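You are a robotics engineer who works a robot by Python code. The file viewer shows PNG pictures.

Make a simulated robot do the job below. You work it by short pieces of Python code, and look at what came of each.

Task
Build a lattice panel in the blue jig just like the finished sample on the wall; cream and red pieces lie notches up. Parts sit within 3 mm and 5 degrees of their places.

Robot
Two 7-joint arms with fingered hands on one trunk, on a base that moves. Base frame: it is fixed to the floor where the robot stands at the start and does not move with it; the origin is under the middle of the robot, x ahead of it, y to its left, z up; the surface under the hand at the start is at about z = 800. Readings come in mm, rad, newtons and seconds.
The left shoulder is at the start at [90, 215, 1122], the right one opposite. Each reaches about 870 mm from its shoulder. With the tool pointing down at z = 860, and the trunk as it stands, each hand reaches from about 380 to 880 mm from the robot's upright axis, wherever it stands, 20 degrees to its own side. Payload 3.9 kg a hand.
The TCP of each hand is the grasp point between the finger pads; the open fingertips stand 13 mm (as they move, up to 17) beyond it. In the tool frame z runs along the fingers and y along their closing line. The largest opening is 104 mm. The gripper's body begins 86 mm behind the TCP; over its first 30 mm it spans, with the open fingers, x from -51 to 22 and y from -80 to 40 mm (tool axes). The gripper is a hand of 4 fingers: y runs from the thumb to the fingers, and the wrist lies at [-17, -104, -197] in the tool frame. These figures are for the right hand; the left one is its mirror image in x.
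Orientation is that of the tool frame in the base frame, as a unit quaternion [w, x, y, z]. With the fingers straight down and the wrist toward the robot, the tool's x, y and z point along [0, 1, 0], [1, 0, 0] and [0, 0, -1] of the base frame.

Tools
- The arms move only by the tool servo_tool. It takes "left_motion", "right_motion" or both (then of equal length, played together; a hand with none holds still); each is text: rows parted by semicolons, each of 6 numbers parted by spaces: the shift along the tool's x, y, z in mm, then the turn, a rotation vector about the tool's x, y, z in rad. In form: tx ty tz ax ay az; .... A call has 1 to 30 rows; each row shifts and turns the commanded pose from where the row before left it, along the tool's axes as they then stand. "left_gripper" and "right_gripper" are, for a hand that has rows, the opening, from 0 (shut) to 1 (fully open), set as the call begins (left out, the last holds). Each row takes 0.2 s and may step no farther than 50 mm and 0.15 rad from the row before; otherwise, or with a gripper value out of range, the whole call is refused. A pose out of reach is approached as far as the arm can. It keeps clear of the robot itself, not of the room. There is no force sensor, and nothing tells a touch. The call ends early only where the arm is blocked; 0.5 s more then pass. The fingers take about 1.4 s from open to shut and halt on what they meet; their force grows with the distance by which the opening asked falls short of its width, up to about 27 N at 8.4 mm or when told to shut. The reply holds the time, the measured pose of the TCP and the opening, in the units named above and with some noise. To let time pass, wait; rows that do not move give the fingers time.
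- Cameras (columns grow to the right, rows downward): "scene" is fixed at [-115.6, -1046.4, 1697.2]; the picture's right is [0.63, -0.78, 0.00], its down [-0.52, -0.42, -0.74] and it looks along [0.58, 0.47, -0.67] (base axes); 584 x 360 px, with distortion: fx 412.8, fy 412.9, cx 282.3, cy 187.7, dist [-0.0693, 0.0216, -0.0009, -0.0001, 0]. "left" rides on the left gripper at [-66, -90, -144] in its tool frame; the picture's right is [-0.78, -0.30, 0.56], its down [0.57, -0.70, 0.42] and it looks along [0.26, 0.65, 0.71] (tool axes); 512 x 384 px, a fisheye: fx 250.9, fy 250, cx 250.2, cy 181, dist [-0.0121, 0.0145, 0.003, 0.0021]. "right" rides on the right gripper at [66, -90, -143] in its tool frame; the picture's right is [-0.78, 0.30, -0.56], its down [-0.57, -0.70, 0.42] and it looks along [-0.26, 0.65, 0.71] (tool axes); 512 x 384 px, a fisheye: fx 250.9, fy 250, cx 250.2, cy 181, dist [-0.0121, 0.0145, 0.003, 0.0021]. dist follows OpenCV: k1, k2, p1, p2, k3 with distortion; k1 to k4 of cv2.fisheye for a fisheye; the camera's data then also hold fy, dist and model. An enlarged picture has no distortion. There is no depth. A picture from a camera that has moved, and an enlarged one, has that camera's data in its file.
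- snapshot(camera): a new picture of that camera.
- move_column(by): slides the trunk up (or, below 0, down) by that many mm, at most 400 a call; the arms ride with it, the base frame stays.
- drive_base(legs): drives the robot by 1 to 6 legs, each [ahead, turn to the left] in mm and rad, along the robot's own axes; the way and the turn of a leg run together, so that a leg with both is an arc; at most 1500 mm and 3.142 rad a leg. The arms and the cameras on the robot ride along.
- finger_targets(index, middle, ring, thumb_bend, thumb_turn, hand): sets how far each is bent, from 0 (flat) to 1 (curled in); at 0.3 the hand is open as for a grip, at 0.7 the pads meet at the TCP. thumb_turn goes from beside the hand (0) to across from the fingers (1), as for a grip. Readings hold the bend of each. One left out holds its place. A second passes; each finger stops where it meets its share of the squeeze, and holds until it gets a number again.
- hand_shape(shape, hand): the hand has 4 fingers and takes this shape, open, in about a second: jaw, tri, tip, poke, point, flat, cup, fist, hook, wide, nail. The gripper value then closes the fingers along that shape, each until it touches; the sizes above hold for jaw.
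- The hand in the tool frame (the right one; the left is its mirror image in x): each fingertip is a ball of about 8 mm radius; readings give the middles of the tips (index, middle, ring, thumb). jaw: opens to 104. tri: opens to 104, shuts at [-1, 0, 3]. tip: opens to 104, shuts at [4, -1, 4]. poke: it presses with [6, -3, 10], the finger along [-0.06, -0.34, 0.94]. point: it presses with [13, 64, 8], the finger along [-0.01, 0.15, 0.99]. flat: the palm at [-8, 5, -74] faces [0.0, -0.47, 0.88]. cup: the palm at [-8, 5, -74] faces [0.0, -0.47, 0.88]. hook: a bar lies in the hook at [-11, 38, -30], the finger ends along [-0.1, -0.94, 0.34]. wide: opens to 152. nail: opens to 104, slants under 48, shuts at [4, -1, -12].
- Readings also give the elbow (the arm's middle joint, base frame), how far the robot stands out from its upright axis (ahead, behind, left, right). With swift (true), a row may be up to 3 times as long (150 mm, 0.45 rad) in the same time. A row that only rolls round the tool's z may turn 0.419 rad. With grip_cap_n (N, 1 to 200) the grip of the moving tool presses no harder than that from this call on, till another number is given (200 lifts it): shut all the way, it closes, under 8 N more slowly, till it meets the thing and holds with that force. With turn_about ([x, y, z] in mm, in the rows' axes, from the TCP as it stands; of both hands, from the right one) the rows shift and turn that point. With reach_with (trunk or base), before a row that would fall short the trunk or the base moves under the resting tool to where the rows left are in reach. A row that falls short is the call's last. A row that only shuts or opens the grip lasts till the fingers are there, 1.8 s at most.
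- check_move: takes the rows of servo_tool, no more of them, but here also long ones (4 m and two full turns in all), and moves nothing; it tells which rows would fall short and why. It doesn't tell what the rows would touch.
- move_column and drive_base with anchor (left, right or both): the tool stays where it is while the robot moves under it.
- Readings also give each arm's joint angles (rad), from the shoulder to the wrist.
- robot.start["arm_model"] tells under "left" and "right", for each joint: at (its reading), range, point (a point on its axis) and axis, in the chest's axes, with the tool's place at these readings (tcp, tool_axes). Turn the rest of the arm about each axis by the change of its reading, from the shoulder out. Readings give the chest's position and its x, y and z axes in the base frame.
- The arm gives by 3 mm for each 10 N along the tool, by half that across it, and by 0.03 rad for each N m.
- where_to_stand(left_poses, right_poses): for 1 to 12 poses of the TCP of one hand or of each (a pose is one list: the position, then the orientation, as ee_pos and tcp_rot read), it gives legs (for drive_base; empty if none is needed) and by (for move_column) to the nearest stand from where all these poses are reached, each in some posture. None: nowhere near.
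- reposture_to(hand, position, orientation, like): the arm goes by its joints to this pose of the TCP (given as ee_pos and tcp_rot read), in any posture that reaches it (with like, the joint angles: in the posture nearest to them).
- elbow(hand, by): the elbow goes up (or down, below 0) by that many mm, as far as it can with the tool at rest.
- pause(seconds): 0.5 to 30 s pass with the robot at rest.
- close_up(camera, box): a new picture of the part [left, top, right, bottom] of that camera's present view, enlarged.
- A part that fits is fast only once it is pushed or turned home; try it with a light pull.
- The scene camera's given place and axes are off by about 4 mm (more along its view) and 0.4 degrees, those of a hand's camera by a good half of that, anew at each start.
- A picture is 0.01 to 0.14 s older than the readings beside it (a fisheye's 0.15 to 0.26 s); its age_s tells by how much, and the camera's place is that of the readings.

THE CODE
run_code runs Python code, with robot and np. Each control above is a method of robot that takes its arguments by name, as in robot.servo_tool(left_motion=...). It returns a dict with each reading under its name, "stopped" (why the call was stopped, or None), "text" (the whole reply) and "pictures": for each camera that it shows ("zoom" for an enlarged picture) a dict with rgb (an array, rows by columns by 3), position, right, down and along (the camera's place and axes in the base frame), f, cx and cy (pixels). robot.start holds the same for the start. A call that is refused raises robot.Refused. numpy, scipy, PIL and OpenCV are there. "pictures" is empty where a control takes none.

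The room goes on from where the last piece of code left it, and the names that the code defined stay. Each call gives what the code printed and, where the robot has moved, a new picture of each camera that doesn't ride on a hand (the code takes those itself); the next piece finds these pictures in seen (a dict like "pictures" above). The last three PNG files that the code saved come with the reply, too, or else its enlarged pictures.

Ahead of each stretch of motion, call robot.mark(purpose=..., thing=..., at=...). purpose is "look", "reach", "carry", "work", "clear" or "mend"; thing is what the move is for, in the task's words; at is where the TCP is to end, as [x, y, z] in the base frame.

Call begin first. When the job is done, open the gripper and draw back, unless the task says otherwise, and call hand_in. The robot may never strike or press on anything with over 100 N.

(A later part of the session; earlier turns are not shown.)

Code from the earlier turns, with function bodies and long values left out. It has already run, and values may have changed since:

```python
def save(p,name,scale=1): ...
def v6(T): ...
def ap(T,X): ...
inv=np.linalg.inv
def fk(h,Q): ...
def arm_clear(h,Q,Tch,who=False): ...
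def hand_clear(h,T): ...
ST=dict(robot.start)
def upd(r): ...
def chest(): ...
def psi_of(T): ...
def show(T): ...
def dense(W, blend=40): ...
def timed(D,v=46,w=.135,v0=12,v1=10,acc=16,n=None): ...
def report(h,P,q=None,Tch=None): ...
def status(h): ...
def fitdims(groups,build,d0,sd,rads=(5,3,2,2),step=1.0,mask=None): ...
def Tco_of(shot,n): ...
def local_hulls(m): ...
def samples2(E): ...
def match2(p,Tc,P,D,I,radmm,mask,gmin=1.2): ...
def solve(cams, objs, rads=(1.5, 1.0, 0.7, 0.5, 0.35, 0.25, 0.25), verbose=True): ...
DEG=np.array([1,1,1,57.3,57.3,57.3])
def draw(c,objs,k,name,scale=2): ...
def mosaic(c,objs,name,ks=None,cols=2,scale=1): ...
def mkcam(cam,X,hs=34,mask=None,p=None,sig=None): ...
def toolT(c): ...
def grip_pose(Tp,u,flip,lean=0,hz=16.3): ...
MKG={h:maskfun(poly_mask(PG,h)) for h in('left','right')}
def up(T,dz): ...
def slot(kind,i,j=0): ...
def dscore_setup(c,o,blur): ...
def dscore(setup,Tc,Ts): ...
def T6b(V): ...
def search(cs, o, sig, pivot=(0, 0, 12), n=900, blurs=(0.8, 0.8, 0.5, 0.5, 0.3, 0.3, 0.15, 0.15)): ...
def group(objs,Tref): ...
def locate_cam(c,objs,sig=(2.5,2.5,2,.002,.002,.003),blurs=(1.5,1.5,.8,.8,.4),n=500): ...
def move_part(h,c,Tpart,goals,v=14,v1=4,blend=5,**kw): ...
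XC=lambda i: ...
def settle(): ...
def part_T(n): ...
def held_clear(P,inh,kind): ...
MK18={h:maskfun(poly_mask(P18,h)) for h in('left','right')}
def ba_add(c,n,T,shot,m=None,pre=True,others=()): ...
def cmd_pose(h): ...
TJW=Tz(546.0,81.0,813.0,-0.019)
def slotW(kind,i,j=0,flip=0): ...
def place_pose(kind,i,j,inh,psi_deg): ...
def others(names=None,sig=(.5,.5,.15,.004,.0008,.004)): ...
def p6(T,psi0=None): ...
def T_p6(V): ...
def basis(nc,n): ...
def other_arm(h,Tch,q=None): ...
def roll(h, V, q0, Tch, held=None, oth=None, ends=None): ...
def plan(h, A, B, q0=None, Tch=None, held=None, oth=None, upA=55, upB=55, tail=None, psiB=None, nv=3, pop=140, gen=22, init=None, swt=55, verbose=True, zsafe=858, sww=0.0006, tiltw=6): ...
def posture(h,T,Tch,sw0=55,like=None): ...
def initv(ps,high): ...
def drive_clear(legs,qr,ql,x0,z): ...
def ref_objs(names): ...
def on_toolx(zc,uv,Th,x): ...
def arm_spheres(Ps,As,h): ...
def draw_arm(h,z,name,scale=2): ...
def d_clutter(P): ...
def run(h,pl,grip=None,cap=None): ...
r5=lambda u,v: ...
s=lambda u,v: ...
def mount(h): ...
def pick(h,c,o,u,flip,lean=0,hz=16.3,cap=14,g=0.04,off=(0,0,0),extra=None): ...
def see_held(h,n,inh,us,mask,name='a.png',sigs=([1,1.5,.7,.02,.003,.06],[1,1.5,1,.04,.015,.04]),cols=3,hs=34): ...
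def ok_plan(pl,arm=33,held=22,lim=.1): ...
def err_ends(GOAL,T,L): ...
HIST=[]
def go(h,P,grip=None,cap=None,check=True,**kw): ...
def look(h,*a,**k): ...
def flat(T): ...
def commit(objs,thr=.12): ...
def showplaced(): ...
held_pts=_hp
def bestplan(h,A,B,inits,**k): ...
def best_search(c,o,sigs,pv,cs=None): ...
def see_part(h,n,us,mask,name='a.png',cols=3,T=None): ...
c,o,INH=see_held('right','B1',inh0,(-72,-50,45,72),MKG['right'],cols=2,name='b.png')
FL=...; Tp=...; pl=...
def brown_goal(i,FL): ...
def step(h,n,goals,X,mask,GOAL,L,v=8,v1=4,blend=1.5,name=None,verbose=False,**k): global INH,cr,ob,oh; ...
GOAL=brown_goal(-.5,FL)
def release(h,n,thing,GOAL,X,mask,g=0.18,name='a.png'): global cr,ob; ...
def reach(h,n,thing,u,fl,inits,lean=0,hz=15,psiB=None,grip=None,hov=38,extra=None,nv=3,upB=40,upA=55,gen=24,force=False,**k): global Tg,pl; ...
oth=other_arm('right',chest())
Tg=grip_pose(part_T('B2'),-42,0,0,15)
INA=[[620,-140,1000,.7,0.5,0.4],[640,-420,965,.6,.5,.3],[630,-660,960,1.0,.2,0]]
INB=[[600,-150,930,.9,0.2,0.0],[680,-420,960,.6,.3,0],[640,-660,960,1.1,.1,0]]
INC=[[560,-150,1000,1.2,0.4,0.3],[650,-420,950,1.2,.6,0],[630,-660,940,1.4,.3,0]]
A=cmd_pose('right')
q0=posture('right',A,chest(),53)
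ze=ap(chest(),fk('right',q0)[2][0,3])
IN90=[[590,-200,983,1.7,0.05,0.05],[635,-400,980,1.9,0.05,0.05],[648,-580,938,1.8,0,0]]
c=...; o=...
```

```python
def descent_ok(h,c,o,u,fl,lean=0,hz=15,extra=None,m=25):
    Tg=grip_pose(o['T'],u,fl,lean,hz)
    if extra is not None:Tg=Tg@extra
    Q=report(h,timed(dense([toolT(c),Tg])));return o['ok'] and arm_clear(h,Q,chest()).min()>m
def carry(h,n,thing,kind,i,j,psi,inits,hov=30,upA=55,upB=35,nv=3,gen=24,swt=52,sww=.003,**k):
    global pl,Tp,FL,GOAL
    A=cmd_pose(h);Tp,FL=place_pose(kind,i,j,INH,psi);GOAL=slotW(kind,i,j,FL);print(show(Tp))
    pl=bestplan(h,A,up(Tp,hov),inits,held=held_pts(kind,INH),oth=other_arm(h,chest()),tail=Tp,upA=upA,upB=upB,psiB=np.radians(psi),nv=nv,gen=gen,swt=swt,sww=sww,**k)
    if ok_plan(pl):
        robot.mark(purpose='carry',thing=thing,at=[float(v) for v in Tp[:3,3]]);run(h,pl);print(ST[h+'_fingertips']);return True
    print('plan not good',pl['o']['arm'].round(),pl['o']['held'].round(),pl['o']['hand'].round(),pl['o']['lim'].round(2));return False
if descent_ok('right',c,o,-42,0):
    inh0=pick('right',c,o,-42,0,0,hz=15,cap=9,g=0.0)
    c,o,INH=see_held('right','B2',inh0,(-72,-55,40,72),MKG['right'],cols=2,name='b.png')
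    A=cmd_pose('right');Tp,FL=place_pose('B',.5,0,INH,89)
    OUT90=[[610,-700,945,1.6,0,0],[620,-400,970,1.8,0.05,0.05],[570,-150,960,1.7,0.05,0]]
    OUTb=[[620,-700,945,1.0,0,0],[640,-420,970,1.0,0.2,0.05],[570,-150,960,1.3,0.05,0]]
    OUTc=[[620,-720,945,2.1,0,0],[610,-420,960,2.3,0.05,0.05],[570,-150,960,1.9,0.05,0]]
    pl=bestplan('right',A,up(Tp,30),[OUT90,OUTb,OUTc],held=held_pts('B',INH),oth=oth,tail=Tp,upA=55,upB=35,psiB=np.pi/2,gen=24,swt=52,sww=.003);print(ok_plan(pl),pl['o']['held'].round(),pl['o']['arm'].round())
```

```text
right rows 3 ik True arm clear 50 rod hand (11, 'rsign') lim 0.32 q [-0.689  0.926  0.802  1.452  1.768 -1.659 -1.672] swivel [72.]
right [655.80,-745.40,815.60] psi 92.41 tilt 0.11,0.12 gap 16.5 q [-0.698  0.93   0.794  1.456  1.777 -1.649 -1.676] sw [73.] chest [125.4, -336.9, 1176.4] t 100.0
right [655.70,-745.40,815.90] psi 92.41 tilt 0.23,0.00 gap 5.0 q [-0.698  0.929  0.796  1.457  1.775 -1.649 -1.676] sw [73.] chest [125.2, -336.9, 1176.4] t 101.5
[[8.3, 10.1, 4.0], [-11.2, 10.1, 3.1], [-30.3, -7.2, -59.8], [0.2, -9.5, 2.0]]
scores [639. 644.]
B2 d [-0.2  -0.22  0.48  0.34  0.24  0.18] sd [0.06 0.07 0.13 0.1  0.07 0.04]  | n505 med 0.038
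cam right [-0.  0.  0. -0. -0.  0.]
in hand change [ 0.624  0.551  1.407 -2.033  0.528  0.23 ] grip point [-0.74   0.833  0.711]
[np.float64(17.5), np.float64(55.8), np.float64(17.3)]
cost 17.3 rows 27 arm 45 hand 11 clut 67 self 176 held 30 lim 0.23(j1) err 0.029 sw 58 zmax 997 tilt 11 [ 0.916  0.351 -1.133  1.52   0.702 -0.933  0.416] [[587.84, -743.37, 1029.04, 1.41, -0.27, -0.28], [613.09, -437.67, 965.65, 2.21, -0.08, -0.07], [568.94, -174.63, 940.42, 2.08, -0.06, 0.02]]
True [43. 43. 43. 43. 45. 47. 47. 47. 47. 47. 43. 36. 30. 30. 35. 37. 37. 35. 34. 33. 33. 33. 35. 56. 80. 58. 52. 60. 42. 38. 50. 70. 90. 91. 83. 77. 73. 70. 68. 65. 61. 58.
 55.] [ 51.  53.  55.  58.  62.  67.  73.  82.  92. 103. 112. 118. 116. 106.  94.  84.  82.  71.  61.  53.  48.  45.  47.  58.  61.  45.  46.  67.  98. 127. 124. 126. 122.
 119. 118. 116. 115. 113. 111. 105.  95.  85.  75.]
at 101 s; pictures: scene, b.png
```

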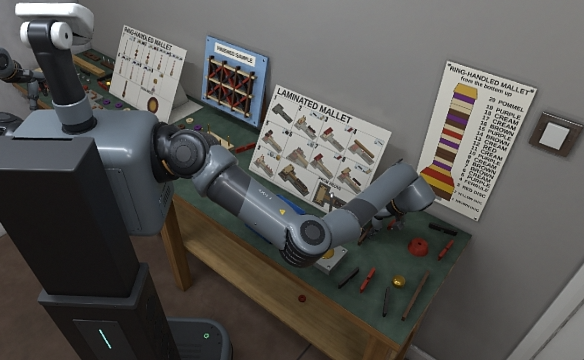

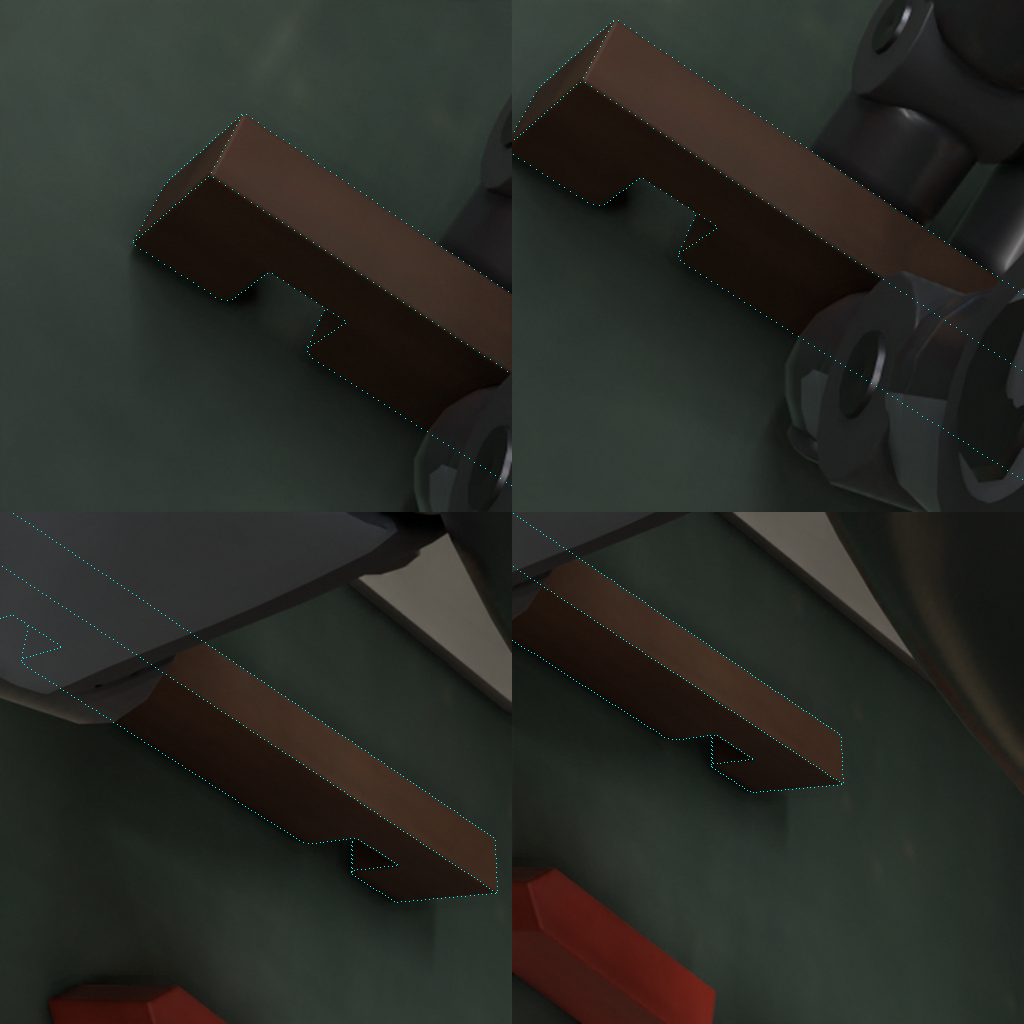

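```python
robot.mark(purpose='carry',thing='second brown bar',at=[float(v) for v in Tp[:3,3]]);run('right',pl);print(ST['right_fingertips'])
GOAL=slotW('B',.5,0,FL)
X=list(ap(GOAL,[[-72,0,25],[-55,0,35],[35,0,35],[70,0,25]]))+list(ap(TJW,[[-68,-34,8],[0,-40,8],[-68,-105,8],[-68,110,8],[68,-34,8]]))
cr,ob=look('right',X,'B2',INH,others(),mask=MKG['right'],Texp=pl['P'][-1]);oh=ob[-1];save(cr['p'],'c.png',2)
print('part vs slot',v6(inv(GOAL)@oh['T'])*DEG)
```

```text
right [503.20,115.80,856.50] psi 88.75 tilt -1.95,-0.55 gap 3.8 q [ 0.913  0.344 -1.063  1.564  0.71  -1.016  0.387] sw [55.] chest [125.1, -336.6, 1176.9] t 107.5
predicted q [ 0.947  0.372 -1.103  1.573  0.734 -0.992  0.424] sw [58.]
[[8.3, 10.1, 4.0], [-11.2, 10.1, 3.1], [-30.4, -3.7, -65.4], [-0.5, -10.0, 3.5]]
scores [970. 968.]
J d [-0. -0. -0.  0.  0.  0.] sd [0. 0. 0. 0. 0. 0.]  | n451 med 0.037
C1 d [-0.3   0.15  0.16 -0.33 -0.04 -0.07] sd [0.04 0.08 0.07 0.11 0.04 0.05]  | n365 med 0.037
C2 d [-0.03  0.12  0.07  0.16 -0.01  0.05] sd [0.05 0.1  0.14 0.12 0.05 0.06]  | n119 med 0.038
C3 d [-0.16  0.13 -0.28  0.03 -0.01  0.02] sd [0.03 0.02 0.04 0.07 0.03 0.01]  | n651 med 0.037
B1 d [ 0.16  0.2   0.15 -0.1   0.02 -0.12] sd [0.04 0.03 0.08 0.08 0.04 0.01]  | n390 med 0.079
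B2 d [ 0.06  0.22 -0.11 -0.03 -0.03  0.02] sd [0.05 0.08 0.12 0.1  0.06 0.04]  | n514 med 0.039
cam right [-0.14 -0.36  0.48 -0.1   0.02 -0.07]
in hand change [ 0.627 -0.952 -0.544  0.045 -0.102 -1.091]
tool vs expected [-0.319  0.157  0.335  0.006 -0.034 -0.141]
part vs slot [ 0.96  -0.681 29.16   0.038 -0.141 -0.951]
at 108 s; pictures: scene, a.png, c.png
```

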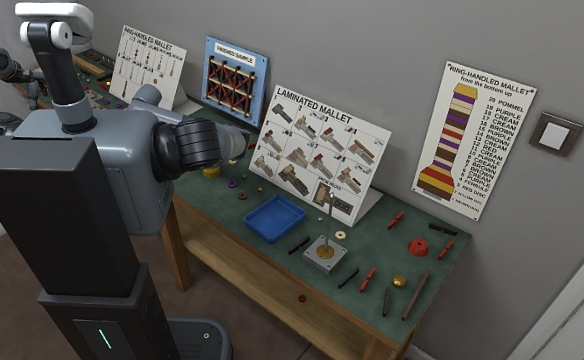

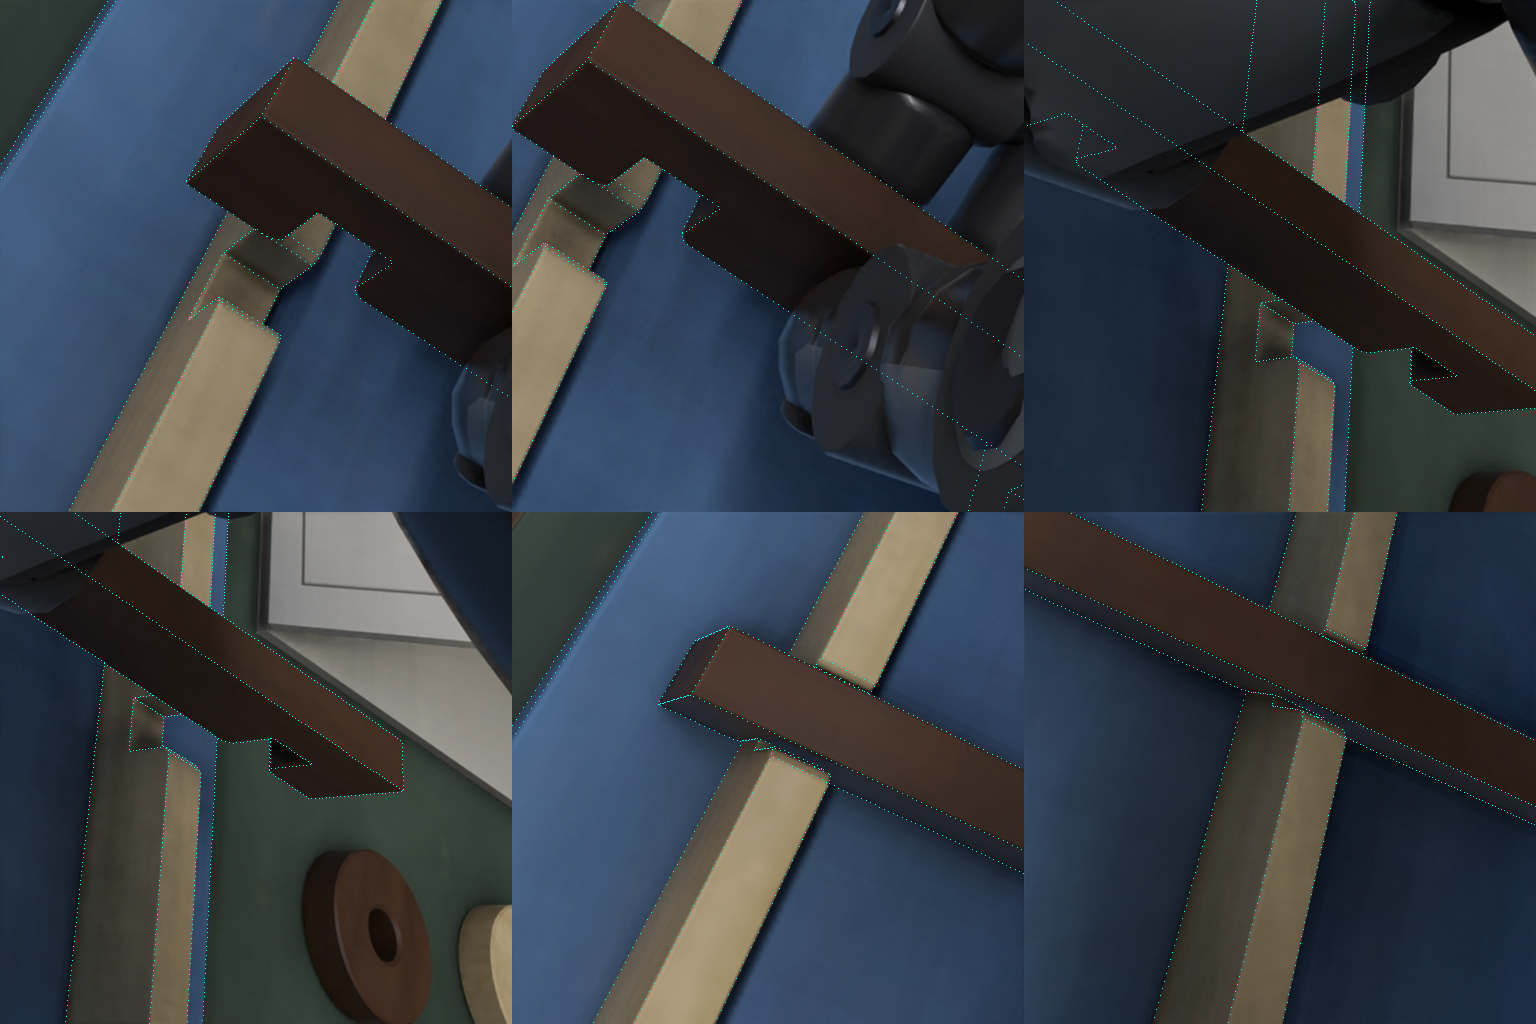

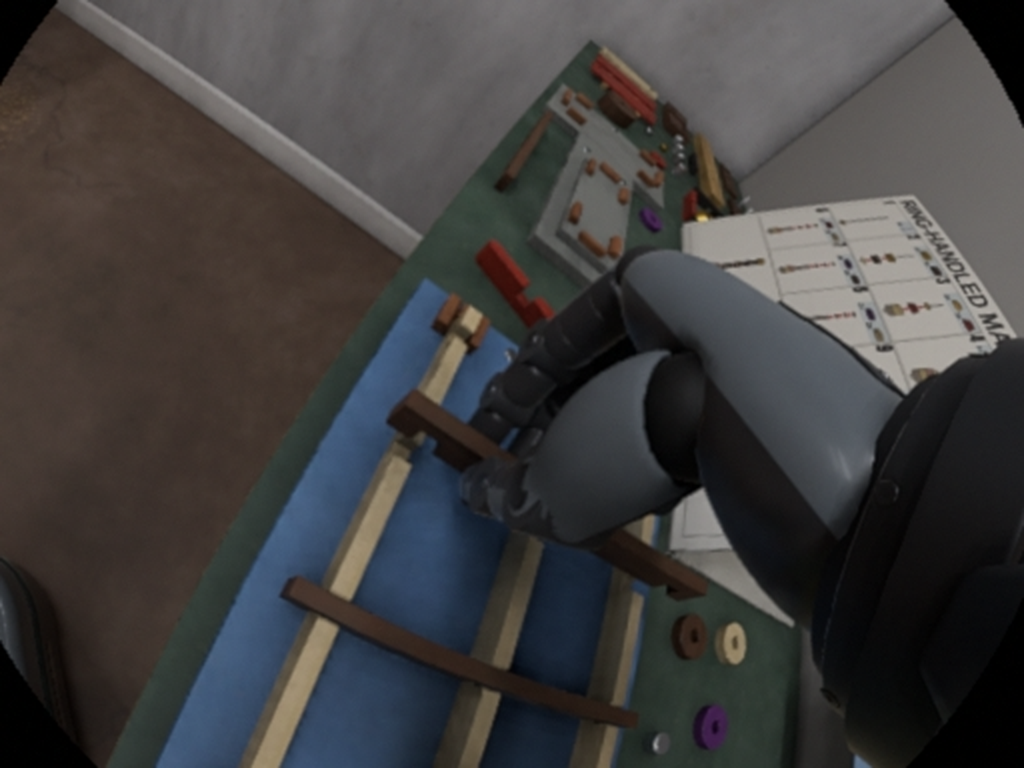

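```python
def seat_brown(h,n,thing,i,us,XJ):
    global GOAL,X
    commit(ob,.15);GOAL=brown_goal(i,FL);X=list(ap(GOAL,[[u,0,18] for u in us]))+list(ap(TJW,XJ))
    d=step(h,n,[up(GOAL,19),up(GOAL,12)],X,MKG[h],GOAL,68)
    if np.abs(d[:,:2]).max()>1.5:
        d=step(h,n,[up(GOAL,10.5)],X,MKG[h],GOAL,68)
        if np.abs(d[:,:2]).max()>1.5:return False
    d=step(h,n,[up(GOAL,9.3),up(GOAL,0.8)],X,MKG[h],GOAL,68,v=5,v1=3,blend=1)
    if d[:,2].max()<2.2:release(h,n,thing,GOAL,X,MK18[h]);return True
    return False
print(seat_brown('right','B2','second brown bar',.5,(-72,-55,35,70),[[-68,-34,8],[0,-40,8],[-68,-105,8],[-68,110,8],[68,-34,8]]))
```

```text
notches [[-67.51, 33.66], [0.12, 33.47], [67.74, 33.52]]
right [502.30,115.80,839.00] psi 89.55 tilt -1.95,-0.45 gap 3.8 q [ 0.897  0.333 -1.079  1.532  0.707 -0.979  0.363] sw [55.] chest [125.2, -336.5, 1176.9] t 109.0
scores [860. 856.]
in hand change [ 0.03   0.13  -0.173  0.08  -0.095 -0.069]
tool vs expected [-0.092  0.527 -0.24  -0.041 -0.069  0.057]
part vs slot [ 0.129  0.616 12.136  0.122 -0.162 -0.128] ends [[0.13, 0.77, 11.94], [0.13, 0.46, 12.33]]
right [501.60,114.80,828.60] psi 89.54 tilt -1.72,0.01 gap 3.8 q [ 0.888  0.325 -1.084  1.511  0.709 -0.963  0.354] sw [54.] chest [125.2, -336.5, 1176.9] t 110.4
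scores [652. 651.]
in hand change [-0.177 -0.49   0.385  0.025  0.12   0.24 ]
tool vs expected [ 0.029  0.245 -0.812  0.134  0.175  0.126]
part vs slot [-0.255 -0.397  1.871 -0.111  0.297  0.119] ends [[-0.25, -0.54, 2.22], [-0.26, -0.26, 1.52]]
False
at 111 s; pictures: scene, 662_zoom.png, 663_zoom.png, 664_zoom.png
```

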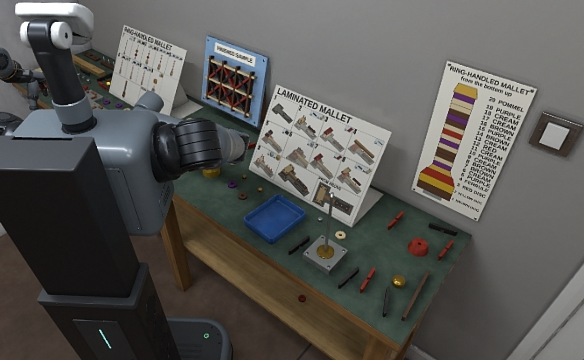

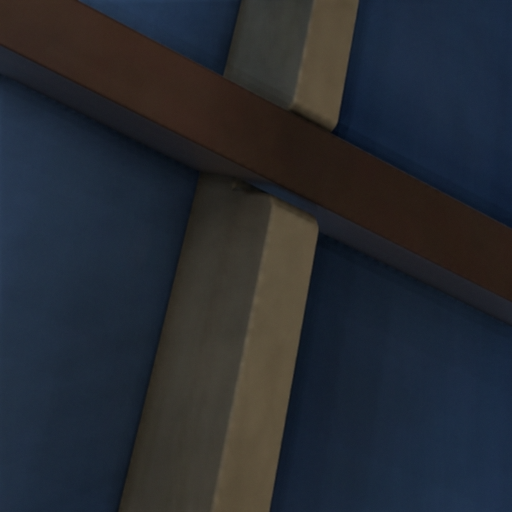

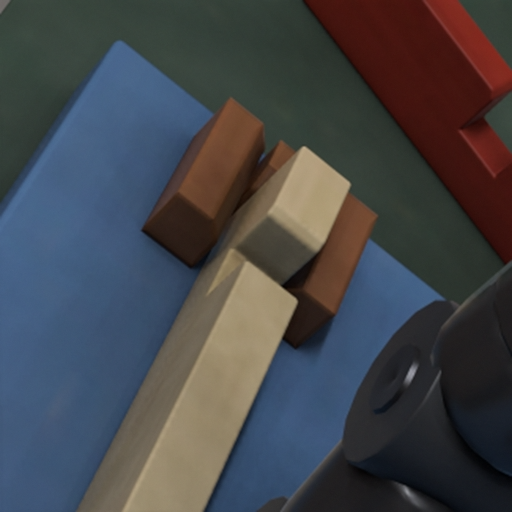

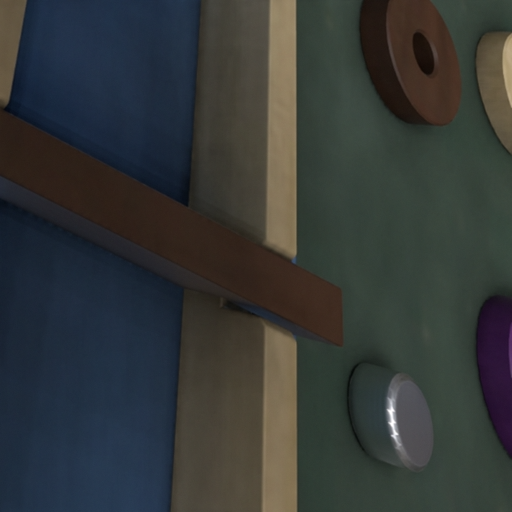

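```python
release('right','B2','second brown bar',GOAL,X,MK18['right'])
```

```text
[[7.3, 16.9, 3.3], [-11.1, 17.0, 4.6], [-29.6, -7.0, -55.3], [0.4, -18.7, 2.9]]
J d [-0. -0.  0.  0.  0.  0.] sd [0. 0. 0. 0. 0. 0.]  | n365 med 0.040
C1 d [ 0.13 -0.5  -0.15 -0.41  0.02 -0.22] sd [0.08 0.08 0.07 0.12 0.04 0.06]  | n355 med 0.040
C2 d [-0.17  0.    0.13  0.3  -0.01 -0.06] sd [0.08 0.11 0.13 0.13 0.05 0.06]  | n115 med 0.031
C3 d [-0.03 -0.02 -0.24  0.07  0.   -0.01] sd [0.08 0.04 0.08 0.08 0.03 0.02]  | n444 med 0.033
B1 d [ 0.02  0.14 -0.05  0.15  0.03  0.03] sd [0.05 0.07 0.08 0.08 0.04 0.02]  | n374 med 0.051
B2 d [ 0.07  0.31  0.1  -0.13  0.09  0.27] sd [0.06 0.11 0.14 0.11 0.08 0.05]  | n340 med 0.029
cam right [-0.23 -0.33  0.31 -0.08  0.04 -0.1 ]
C1 [68.4  -0.35] 90.05; C2 [ 0.13 -0.36] -90.06; C3 [-67.57  -0.32] -90.08; B1 [  0.55 -33.87] 0.02; B2 [ 0.19 33.84] 0.21;
at 112 s; pictures: scene, a.png
```

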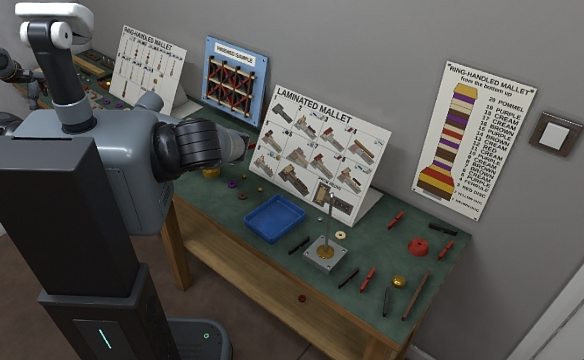

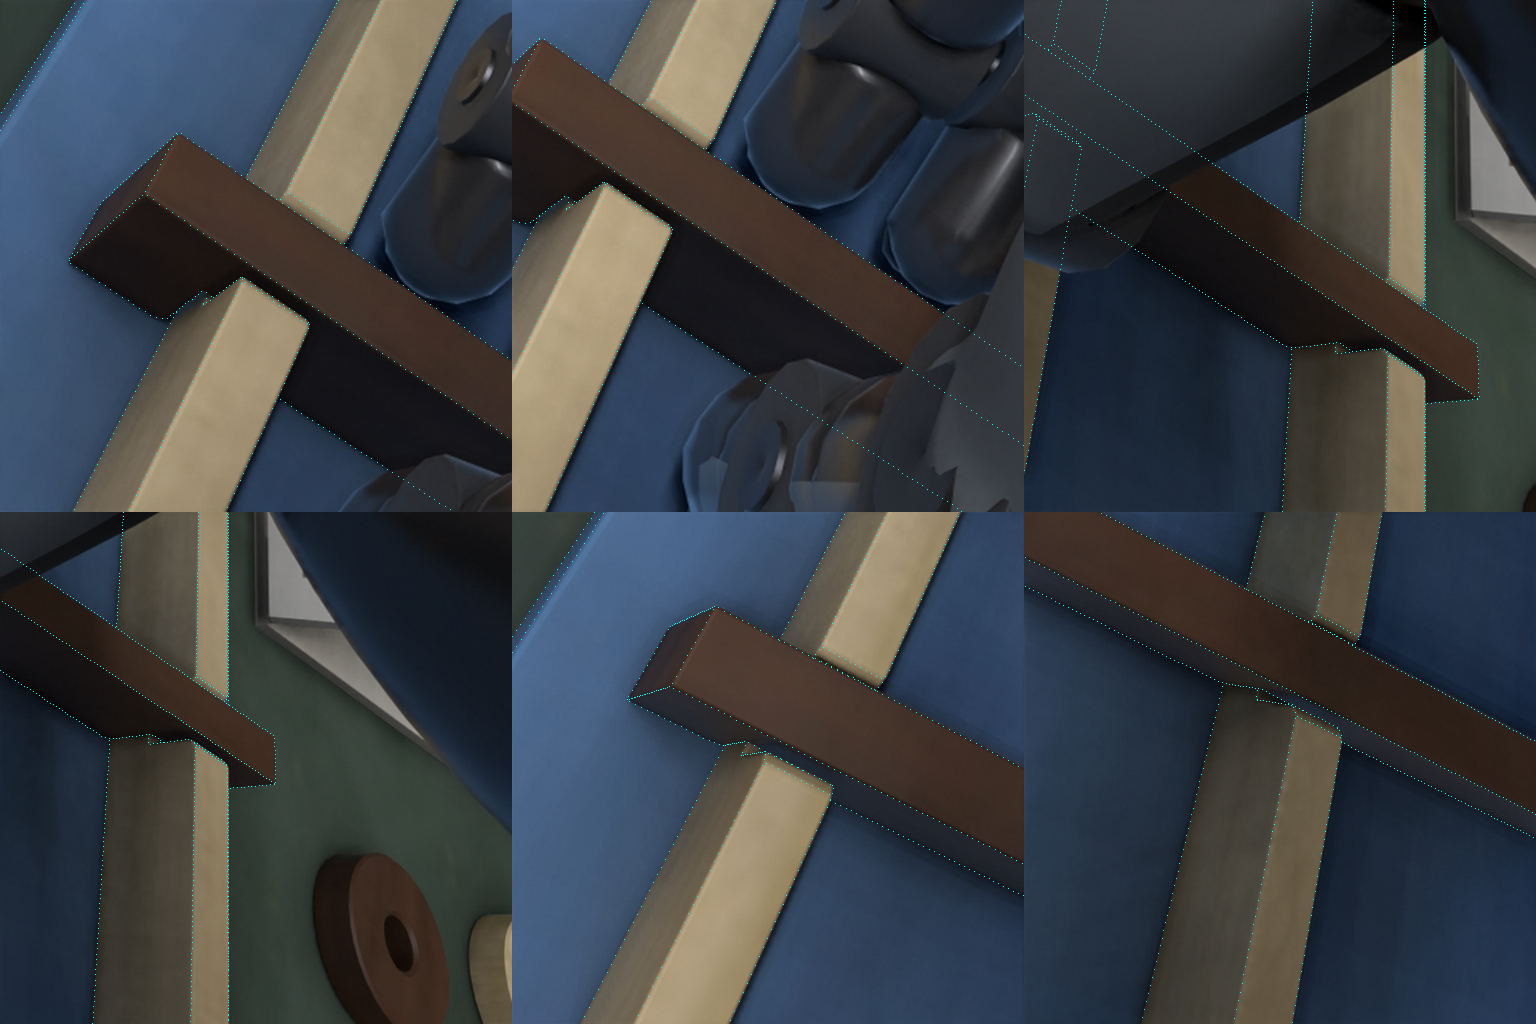

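```python
INm90=[[690,-230,1020,.6,0,0],[720,-500,1050,-.1,0,0],[680,-760,1000,-.8,0,0]]
INm90b=[[620,-190,900,.7,0,0],[660,-450,930,-.1,0.2,0],[650,-730,960,-.9,0,0]]
if reach('right','B3','third brown bar',-29,1,[INm90,INm90b],swt=55):
    c,o=see_part('right','B3',(72,40,5,-15,-75),MK18['right'],cols=3);save(c['p'],'b.png',2)
    print(v6(inv(grip_pose(o['T'],-29,1,0,15))@toolT(c))*DEG,o['ok'])
```

```text
[530.82,-949.25,816.84] psi -86.10 tilt 0.00,0.00 (148, 'rod')
[np.float64(19.0), np.float64(18.9)]
cost 18.9 rows 33 arm 45 hand 40 clut 19 self 97 lim 0.25(j4) err 0.026 sw 54 zmax 1030 tilt 14 [-0.812  0.34   0.951  1.809  0.239 -1.364  1.262] [[678.61, -179.12, 1009.08, 1.33, 0.16, 0.05], [714.02, -455.04, 1041.42, 0.38, 0.28, -0.02], [669.8, -760.39, 1009.05, -0.6, 0.16, 0.04]]
right [531.00,-949.40,853.90] psi -85.76 tilt -0.11,-0.00 gap 17.6 q [-0.805  0.346  1.03   1.874  0.265 -1.452  1.201] sw [52.] chest [125.0, -336.8, 1176.1] t 118.8
predicted q [-0.841  0.366  1.008  1.876  0.294 -1.446  1.24 ] sw [54.]
scores [570. 569. 569.]
B3 d [ 0.05 -0.64 -0.34  0.09 -0.    0.02] sd [1.   0.99 0.9  0.05 0.05 0.08]  | n469 med 0.045
cam right [ 0.04 -0.01 -0.08  0.09  0.07  0.03]
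B3 [ 559.298 -949.997  802.054    0.002    0.       0.069] moved [-0.635 -2.677  0.211  0.134  0.     0.054]
[ -0.714  -2.733 -37.723  -0.326  -0.164  -0.274] True
at 119 s; pictures: scene, a.png, b.png
```

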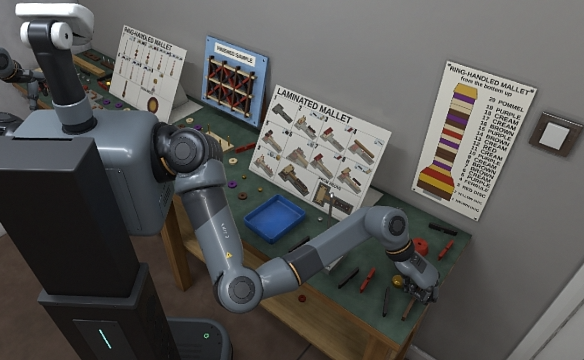

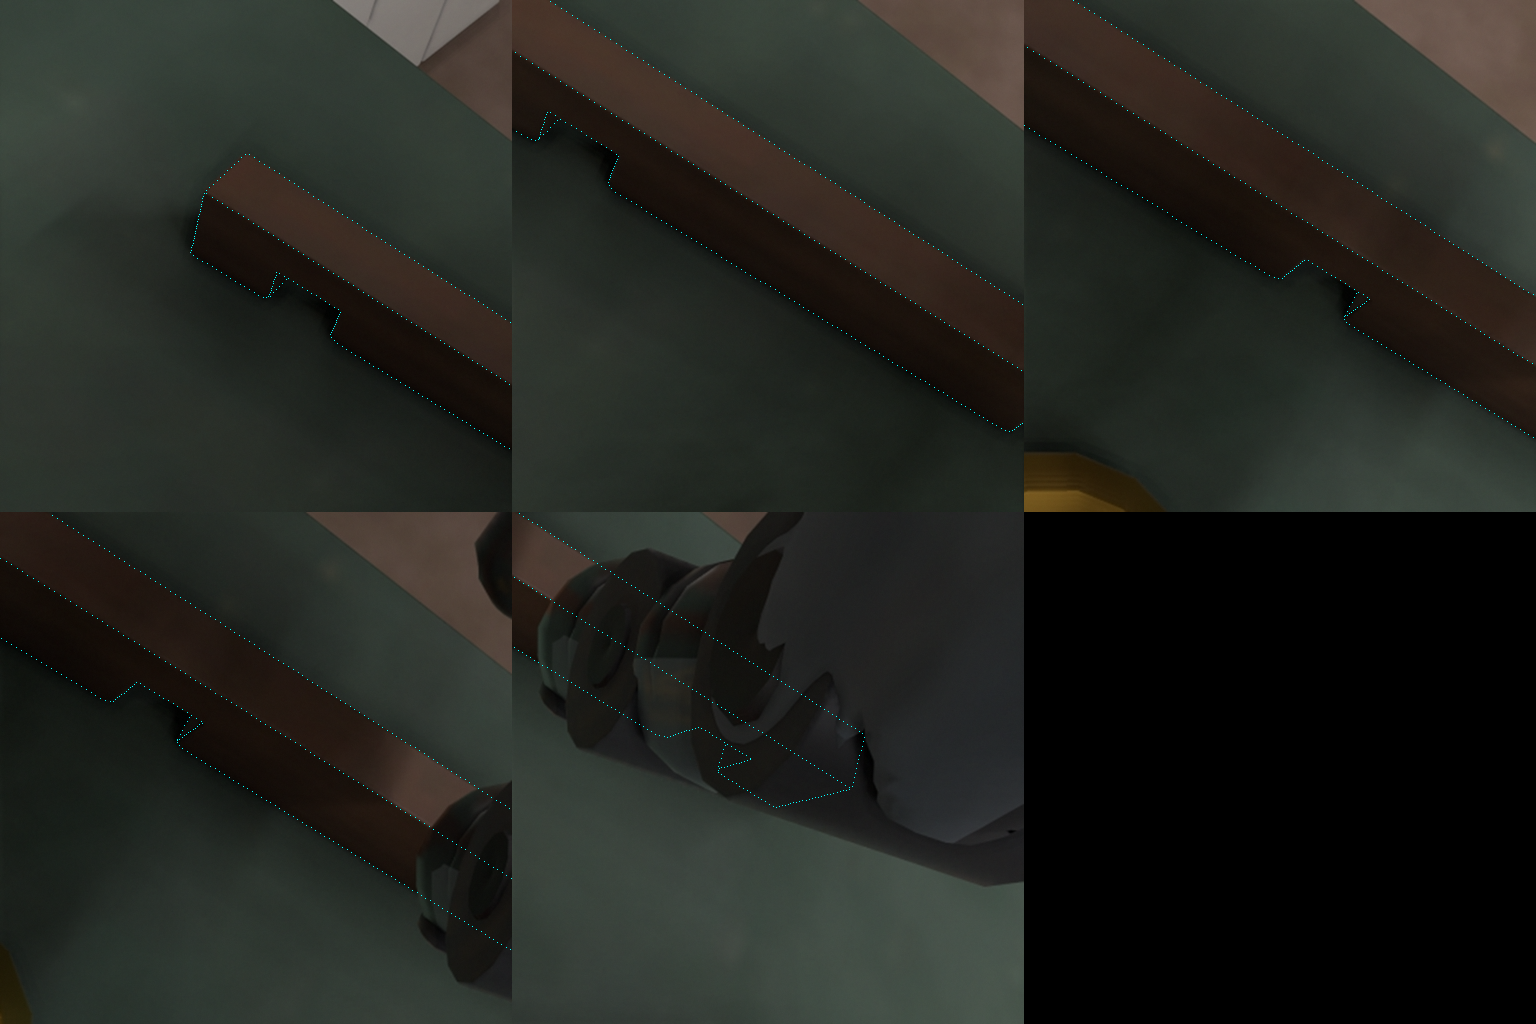

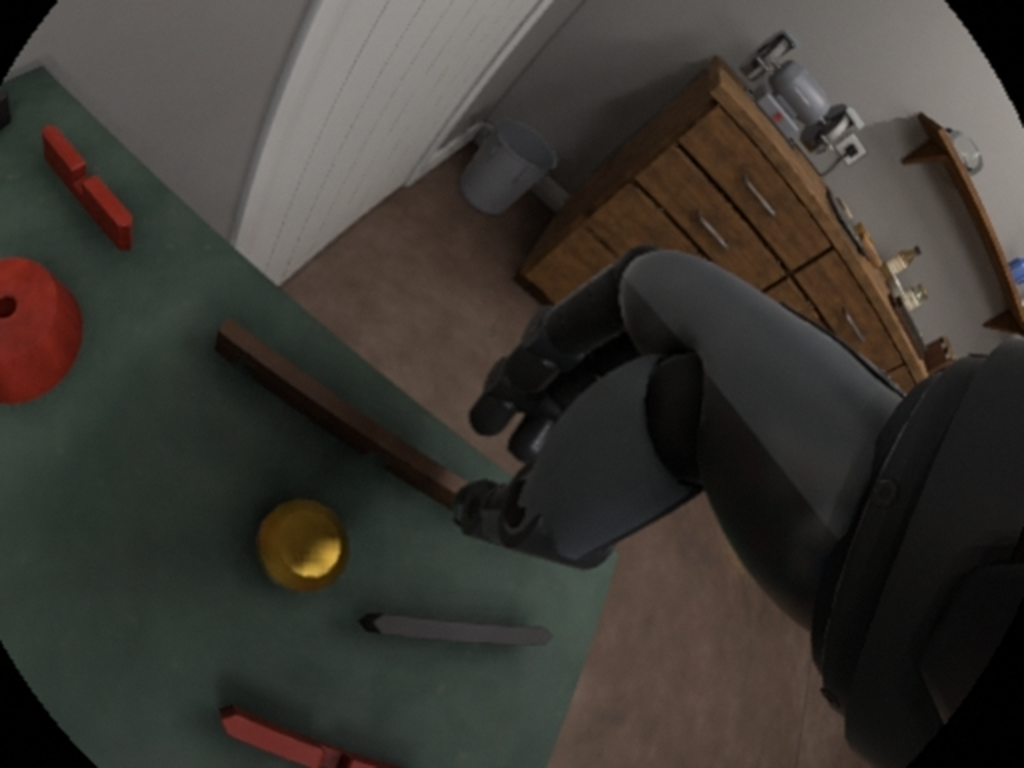

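```python
import inspect
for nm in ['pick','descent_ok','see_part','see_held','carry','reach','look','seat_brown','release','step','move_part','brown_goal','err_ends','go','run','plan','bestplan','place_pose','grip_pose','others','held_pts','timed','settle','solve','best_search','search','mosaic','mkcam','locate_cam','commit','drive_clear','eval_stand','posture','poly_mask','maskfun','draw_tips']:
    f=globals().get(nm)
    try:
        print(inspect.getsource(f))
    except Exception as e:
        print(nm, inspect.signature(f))
status()
```

```text
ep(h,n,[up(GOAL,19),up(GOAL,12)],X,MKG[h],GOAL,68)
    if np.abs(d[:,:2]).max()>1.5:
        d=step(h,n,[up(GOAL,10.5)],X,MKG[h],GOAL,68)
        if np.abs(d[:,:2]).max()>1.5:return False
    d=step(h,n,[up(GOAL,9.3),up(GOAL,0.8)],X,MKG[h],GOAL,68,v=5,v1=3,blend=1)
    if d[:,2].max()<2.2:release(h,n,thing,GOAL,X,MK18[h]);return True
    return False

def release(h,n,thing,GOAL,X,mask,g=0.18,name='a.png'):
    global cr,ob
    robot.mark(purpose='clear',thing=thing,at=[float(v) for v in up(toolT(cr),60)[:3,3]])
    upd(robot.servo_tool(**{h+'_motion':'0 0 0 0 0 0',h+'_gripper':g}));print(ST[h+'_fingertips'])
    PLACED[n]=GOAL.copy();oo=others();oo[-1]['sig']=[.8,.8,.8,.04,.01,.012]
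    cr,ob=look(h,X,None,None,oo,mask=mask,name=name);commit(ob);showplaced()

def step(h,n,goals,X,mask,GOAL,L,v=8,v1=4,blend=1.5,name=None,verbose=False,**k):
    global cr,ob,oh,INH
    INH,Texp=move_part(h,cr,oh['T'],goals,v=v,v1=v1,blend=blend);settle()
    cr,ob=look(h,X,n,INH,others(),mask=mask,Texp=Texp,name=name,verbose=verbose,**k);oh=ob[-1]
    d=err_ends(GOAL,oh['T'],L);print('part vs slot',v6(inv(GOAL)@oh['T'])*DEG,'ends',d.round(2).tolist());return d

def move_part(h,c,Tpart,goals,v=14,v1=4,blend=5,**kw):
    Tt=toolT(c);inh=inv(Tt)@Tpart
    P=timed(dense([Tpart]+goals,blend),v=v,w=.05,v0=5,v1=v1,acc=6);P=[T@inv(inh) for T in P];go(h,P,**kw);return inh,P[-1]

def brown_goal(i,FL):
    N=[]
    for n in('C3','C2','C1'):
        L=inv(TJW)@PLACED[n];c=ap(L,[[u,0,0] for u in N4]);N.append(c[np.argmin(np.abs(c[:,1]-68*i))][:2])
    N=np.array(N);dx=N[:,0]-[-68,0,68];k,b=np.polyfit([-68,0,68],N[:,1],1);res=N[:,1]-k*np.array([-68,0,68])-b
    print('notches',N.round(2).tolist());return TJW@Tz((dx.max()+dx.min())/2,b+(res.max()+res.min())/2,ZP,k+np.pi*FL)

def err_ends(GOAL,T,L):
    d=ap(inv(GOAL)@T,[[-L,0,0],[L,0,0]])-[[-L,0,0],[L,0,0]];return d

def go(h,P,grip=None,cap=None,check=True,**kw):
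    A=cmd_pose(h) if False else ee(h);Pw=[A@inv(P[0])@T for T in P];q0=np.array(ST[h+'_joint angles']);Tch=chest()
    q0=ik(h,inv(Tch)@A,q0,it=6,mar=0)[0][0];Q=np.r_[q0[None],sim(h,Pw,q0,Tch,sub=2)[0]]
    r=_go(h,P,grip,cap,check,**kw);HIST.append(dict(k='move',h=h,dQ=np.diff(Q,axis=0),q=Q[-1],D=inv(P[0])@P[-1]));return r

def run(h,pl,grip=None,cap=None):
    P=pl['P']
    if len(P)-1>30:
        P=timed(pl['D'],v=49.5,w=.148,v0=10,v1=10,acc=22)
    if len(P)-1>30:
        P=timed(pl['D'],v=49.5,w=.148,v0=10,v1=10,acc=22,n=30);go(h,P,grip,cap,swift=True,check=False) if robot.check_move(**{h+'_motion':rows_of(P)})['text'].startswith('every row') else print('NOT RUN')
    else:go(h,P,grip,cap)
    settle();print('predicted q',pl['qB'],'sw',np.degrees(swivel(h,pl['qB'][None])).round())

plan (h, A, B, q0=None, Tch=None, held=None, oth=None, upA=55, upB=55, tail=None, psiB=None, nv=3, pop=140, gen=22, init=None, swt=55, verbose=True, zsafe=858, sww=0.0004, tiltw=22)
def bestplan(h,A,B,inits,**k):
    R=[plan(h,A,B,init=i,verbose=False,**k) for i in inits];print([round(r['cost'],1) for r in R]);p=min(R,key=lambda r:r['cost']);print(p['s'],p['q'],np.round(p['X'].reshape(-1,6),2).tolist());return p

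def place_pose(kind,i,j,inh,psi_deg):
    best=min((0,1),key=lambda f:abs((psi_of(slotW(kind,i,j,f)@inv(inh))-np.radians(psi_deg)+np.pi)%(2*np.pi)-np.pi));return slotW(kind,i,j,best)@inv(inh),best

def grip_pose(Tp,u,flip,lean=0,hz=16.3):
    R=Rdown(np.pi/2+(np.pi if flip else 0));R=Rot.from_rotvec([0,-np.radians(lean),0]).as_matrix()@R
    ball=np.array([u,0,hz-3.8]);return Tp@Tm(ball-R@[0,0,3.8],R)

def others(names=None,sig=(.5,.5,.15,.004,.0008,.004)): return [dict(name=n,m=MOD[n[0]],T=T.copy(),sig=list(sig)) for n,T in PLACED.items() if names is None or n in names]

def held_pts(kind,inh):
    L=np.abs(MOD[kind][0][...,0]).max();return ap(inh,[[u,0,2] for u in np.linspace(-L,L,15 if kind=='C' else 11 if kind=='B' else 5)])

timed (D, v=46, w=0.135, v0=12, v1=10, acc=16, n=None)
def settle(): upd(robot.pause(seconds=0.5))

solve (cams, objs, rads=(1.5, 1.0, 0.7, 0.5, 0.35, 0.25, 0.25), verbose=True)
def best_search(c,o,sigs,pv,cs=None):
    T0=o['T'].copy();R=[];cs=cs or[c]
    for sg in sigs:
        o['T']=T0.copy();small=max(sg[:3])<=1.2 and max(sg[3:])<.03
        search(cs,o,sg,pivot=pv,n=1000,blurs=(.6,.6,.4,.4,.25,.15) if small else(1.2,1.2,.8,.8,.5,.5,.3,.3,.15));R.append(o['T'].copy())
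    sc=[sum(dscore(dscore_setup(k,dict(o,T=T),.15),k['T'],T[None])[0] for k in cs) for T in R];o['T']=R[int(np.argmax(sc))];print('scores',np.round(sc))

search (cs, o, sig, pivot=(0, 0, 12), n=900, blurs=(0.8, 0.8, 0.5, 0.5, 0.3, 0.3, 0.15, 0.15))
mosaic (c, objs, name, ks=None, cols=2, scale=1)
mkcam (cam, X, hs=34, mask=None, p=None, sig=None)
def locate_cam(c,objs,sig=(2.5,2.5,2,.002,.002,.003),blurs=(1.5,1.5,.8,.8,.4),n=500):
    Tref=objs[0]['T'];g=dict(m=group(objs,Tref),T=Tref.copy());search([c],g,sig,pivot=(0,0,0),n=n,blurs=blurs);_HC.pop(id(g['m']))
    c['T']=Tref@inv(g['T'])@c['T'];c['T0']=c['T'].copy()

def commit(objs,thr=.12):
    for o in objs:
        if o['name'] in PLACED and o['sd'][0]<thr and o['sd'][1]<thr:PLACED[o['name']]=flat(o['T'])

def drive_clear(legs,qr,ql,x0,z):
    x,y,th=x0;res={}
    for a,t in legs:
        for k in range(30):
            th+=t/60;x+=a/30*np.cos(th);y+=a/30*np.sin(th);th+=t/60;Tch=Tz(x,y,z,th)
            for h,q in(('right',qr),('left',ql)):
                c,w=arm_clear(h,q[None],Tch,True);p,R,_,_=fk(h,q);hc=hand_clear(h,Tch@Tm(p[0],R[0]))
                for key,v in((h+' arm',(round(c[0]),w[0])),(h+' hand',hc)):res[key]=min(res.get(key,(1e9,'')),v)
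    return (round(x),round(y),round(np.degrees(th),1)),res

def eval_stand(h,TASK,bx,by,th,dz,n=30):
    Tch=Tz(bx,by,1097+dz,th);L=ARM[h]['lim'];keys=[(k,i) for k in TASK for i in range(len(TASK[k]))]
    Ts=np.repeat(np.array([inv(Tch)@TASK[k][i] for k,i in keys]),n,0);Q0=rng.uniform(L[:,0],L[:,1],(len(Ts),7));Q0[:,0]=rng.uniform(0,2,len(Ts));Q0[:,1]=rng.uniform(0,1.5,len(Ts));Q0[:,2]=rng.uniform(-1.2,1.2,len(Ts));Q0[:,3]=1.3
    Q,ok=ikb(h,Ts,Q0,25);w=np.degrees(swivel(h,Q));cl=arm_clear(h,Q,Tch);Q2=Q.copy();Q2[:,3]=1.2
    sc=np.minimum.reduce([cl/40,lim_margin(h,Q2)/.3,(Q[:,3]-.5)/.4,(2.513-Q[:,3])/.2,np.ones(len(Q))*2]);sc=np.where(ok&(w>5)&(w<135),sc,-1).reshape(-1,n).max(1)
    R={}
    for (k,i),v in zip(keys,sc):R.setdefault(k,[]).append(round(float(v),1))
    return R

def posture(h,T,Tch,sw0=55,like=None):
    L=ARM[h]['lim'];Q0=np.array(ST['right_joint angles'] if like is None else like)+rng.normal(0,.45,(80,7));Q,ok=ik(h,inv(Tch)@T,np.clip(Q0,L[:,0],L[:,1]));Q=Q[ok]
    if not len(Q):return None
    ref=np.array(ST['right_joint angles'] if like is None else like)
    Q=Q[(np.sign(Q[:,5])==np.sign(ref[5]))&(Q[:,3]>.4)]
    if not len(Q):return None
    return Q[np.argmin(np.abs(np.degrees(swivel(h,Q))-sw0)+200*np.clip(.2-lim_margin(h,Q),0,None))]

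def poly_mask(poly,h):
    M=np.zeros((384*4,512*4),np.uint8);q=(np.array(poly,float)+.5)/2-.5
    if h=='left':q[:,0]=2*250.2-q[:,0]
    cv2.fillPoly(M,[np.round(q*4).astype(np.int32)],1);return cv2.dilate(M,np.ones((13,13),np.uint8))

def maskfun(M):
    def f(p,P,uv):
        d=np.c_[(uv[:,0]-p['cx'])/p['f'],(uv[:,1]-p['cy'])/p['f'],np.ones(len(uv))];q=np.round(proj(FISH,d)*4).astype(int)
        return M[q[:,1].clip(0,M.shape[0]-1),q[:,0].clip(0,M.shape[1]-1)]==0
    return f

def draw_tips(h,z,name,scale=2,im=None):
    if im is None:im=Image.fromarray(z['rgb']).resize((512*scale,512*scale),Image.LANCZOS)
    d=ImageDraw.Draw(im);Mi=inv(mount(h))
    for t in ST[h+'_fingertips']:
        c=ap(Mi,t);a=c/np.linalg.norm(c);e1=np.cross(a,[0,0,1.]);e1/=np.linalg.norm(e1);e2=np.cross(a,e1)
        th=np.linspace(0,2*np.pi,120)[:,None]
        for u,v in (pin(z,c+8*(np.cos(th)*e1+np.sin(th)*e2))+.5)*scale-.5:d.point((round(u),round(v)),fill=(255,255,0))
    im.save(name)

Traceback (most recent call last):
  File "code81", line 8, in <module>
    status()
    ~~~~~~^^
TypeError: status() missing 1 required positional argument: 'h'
at 119 s; pictures: none, as the robot has not moved
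```

```python
status('right')
```

```text
right [531.10,-949.30,854.00] psi -85.76 tilt -0.11,-0.00 gap 17.6 q [-0.805  0.346  1.03   1.874  0.265 -1.452  1.201] sw [52.] chest [125.1, -336.8, 1176.1] t 119.3
at 119 s; pictures: none, as the robot has not moved
```

```python
print(o['ok'],o['name'])
if descent_ok('right',c,o,-29,1):
    inh0=pick('right',c,o,-29,1,0,hz=15,cap=9,g=0.0)
    c,o,INH=see_held('right','B3',inh0,(72,40,5,-15),MKG['right'])
```

```text
True B3
right rows 3 ik True arm clear 66 rod hand (149, 'rod') lim 0.35 q [-0.778  0.327  0.984  1.799  0.223 -1.373  1.22 ] swivel [52.]
right [531.90,-952.80,816.00] psi -86.22 tilt 0.10,0.35 gap 17.6 q [-0.784  0.332  0.977  1.798  0.229 -1.368  1.236] sw [52.] chest [125.2, -336.9, 1176.1] t 120.6
right [532.00,-952.70,816.20] psi -86.22 tilt 0.10,0.35 gap 2.6 q [-0.784  0.332  0.977  1.799  0.229 -1.368  1.236] sw [52.] chest [125.1, -336.8, 1176.1] t 122.1
[[7.8, 9.8, 4.8], [-11.4, 9.9, 4.8], [-30.3, -7.5, -60.1], [-0.1, -9.2, 3.2]]
scores [568. 561.]
B3 d [ 0.01  0.03  0.07  0.11  0.26 -0.15] sd [0.01 0.07 0.09 0.12 0.16 0.11]  | n371 med 0.052
cam right [-0.  0.  0.  0. -0.  0.]
in hand change [-0.019 -0.684 -0.694  4.595  0.316 -0.593] grip point [0.046 1.392 3.062]
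at 122 s; pictures: scene, a.png
```

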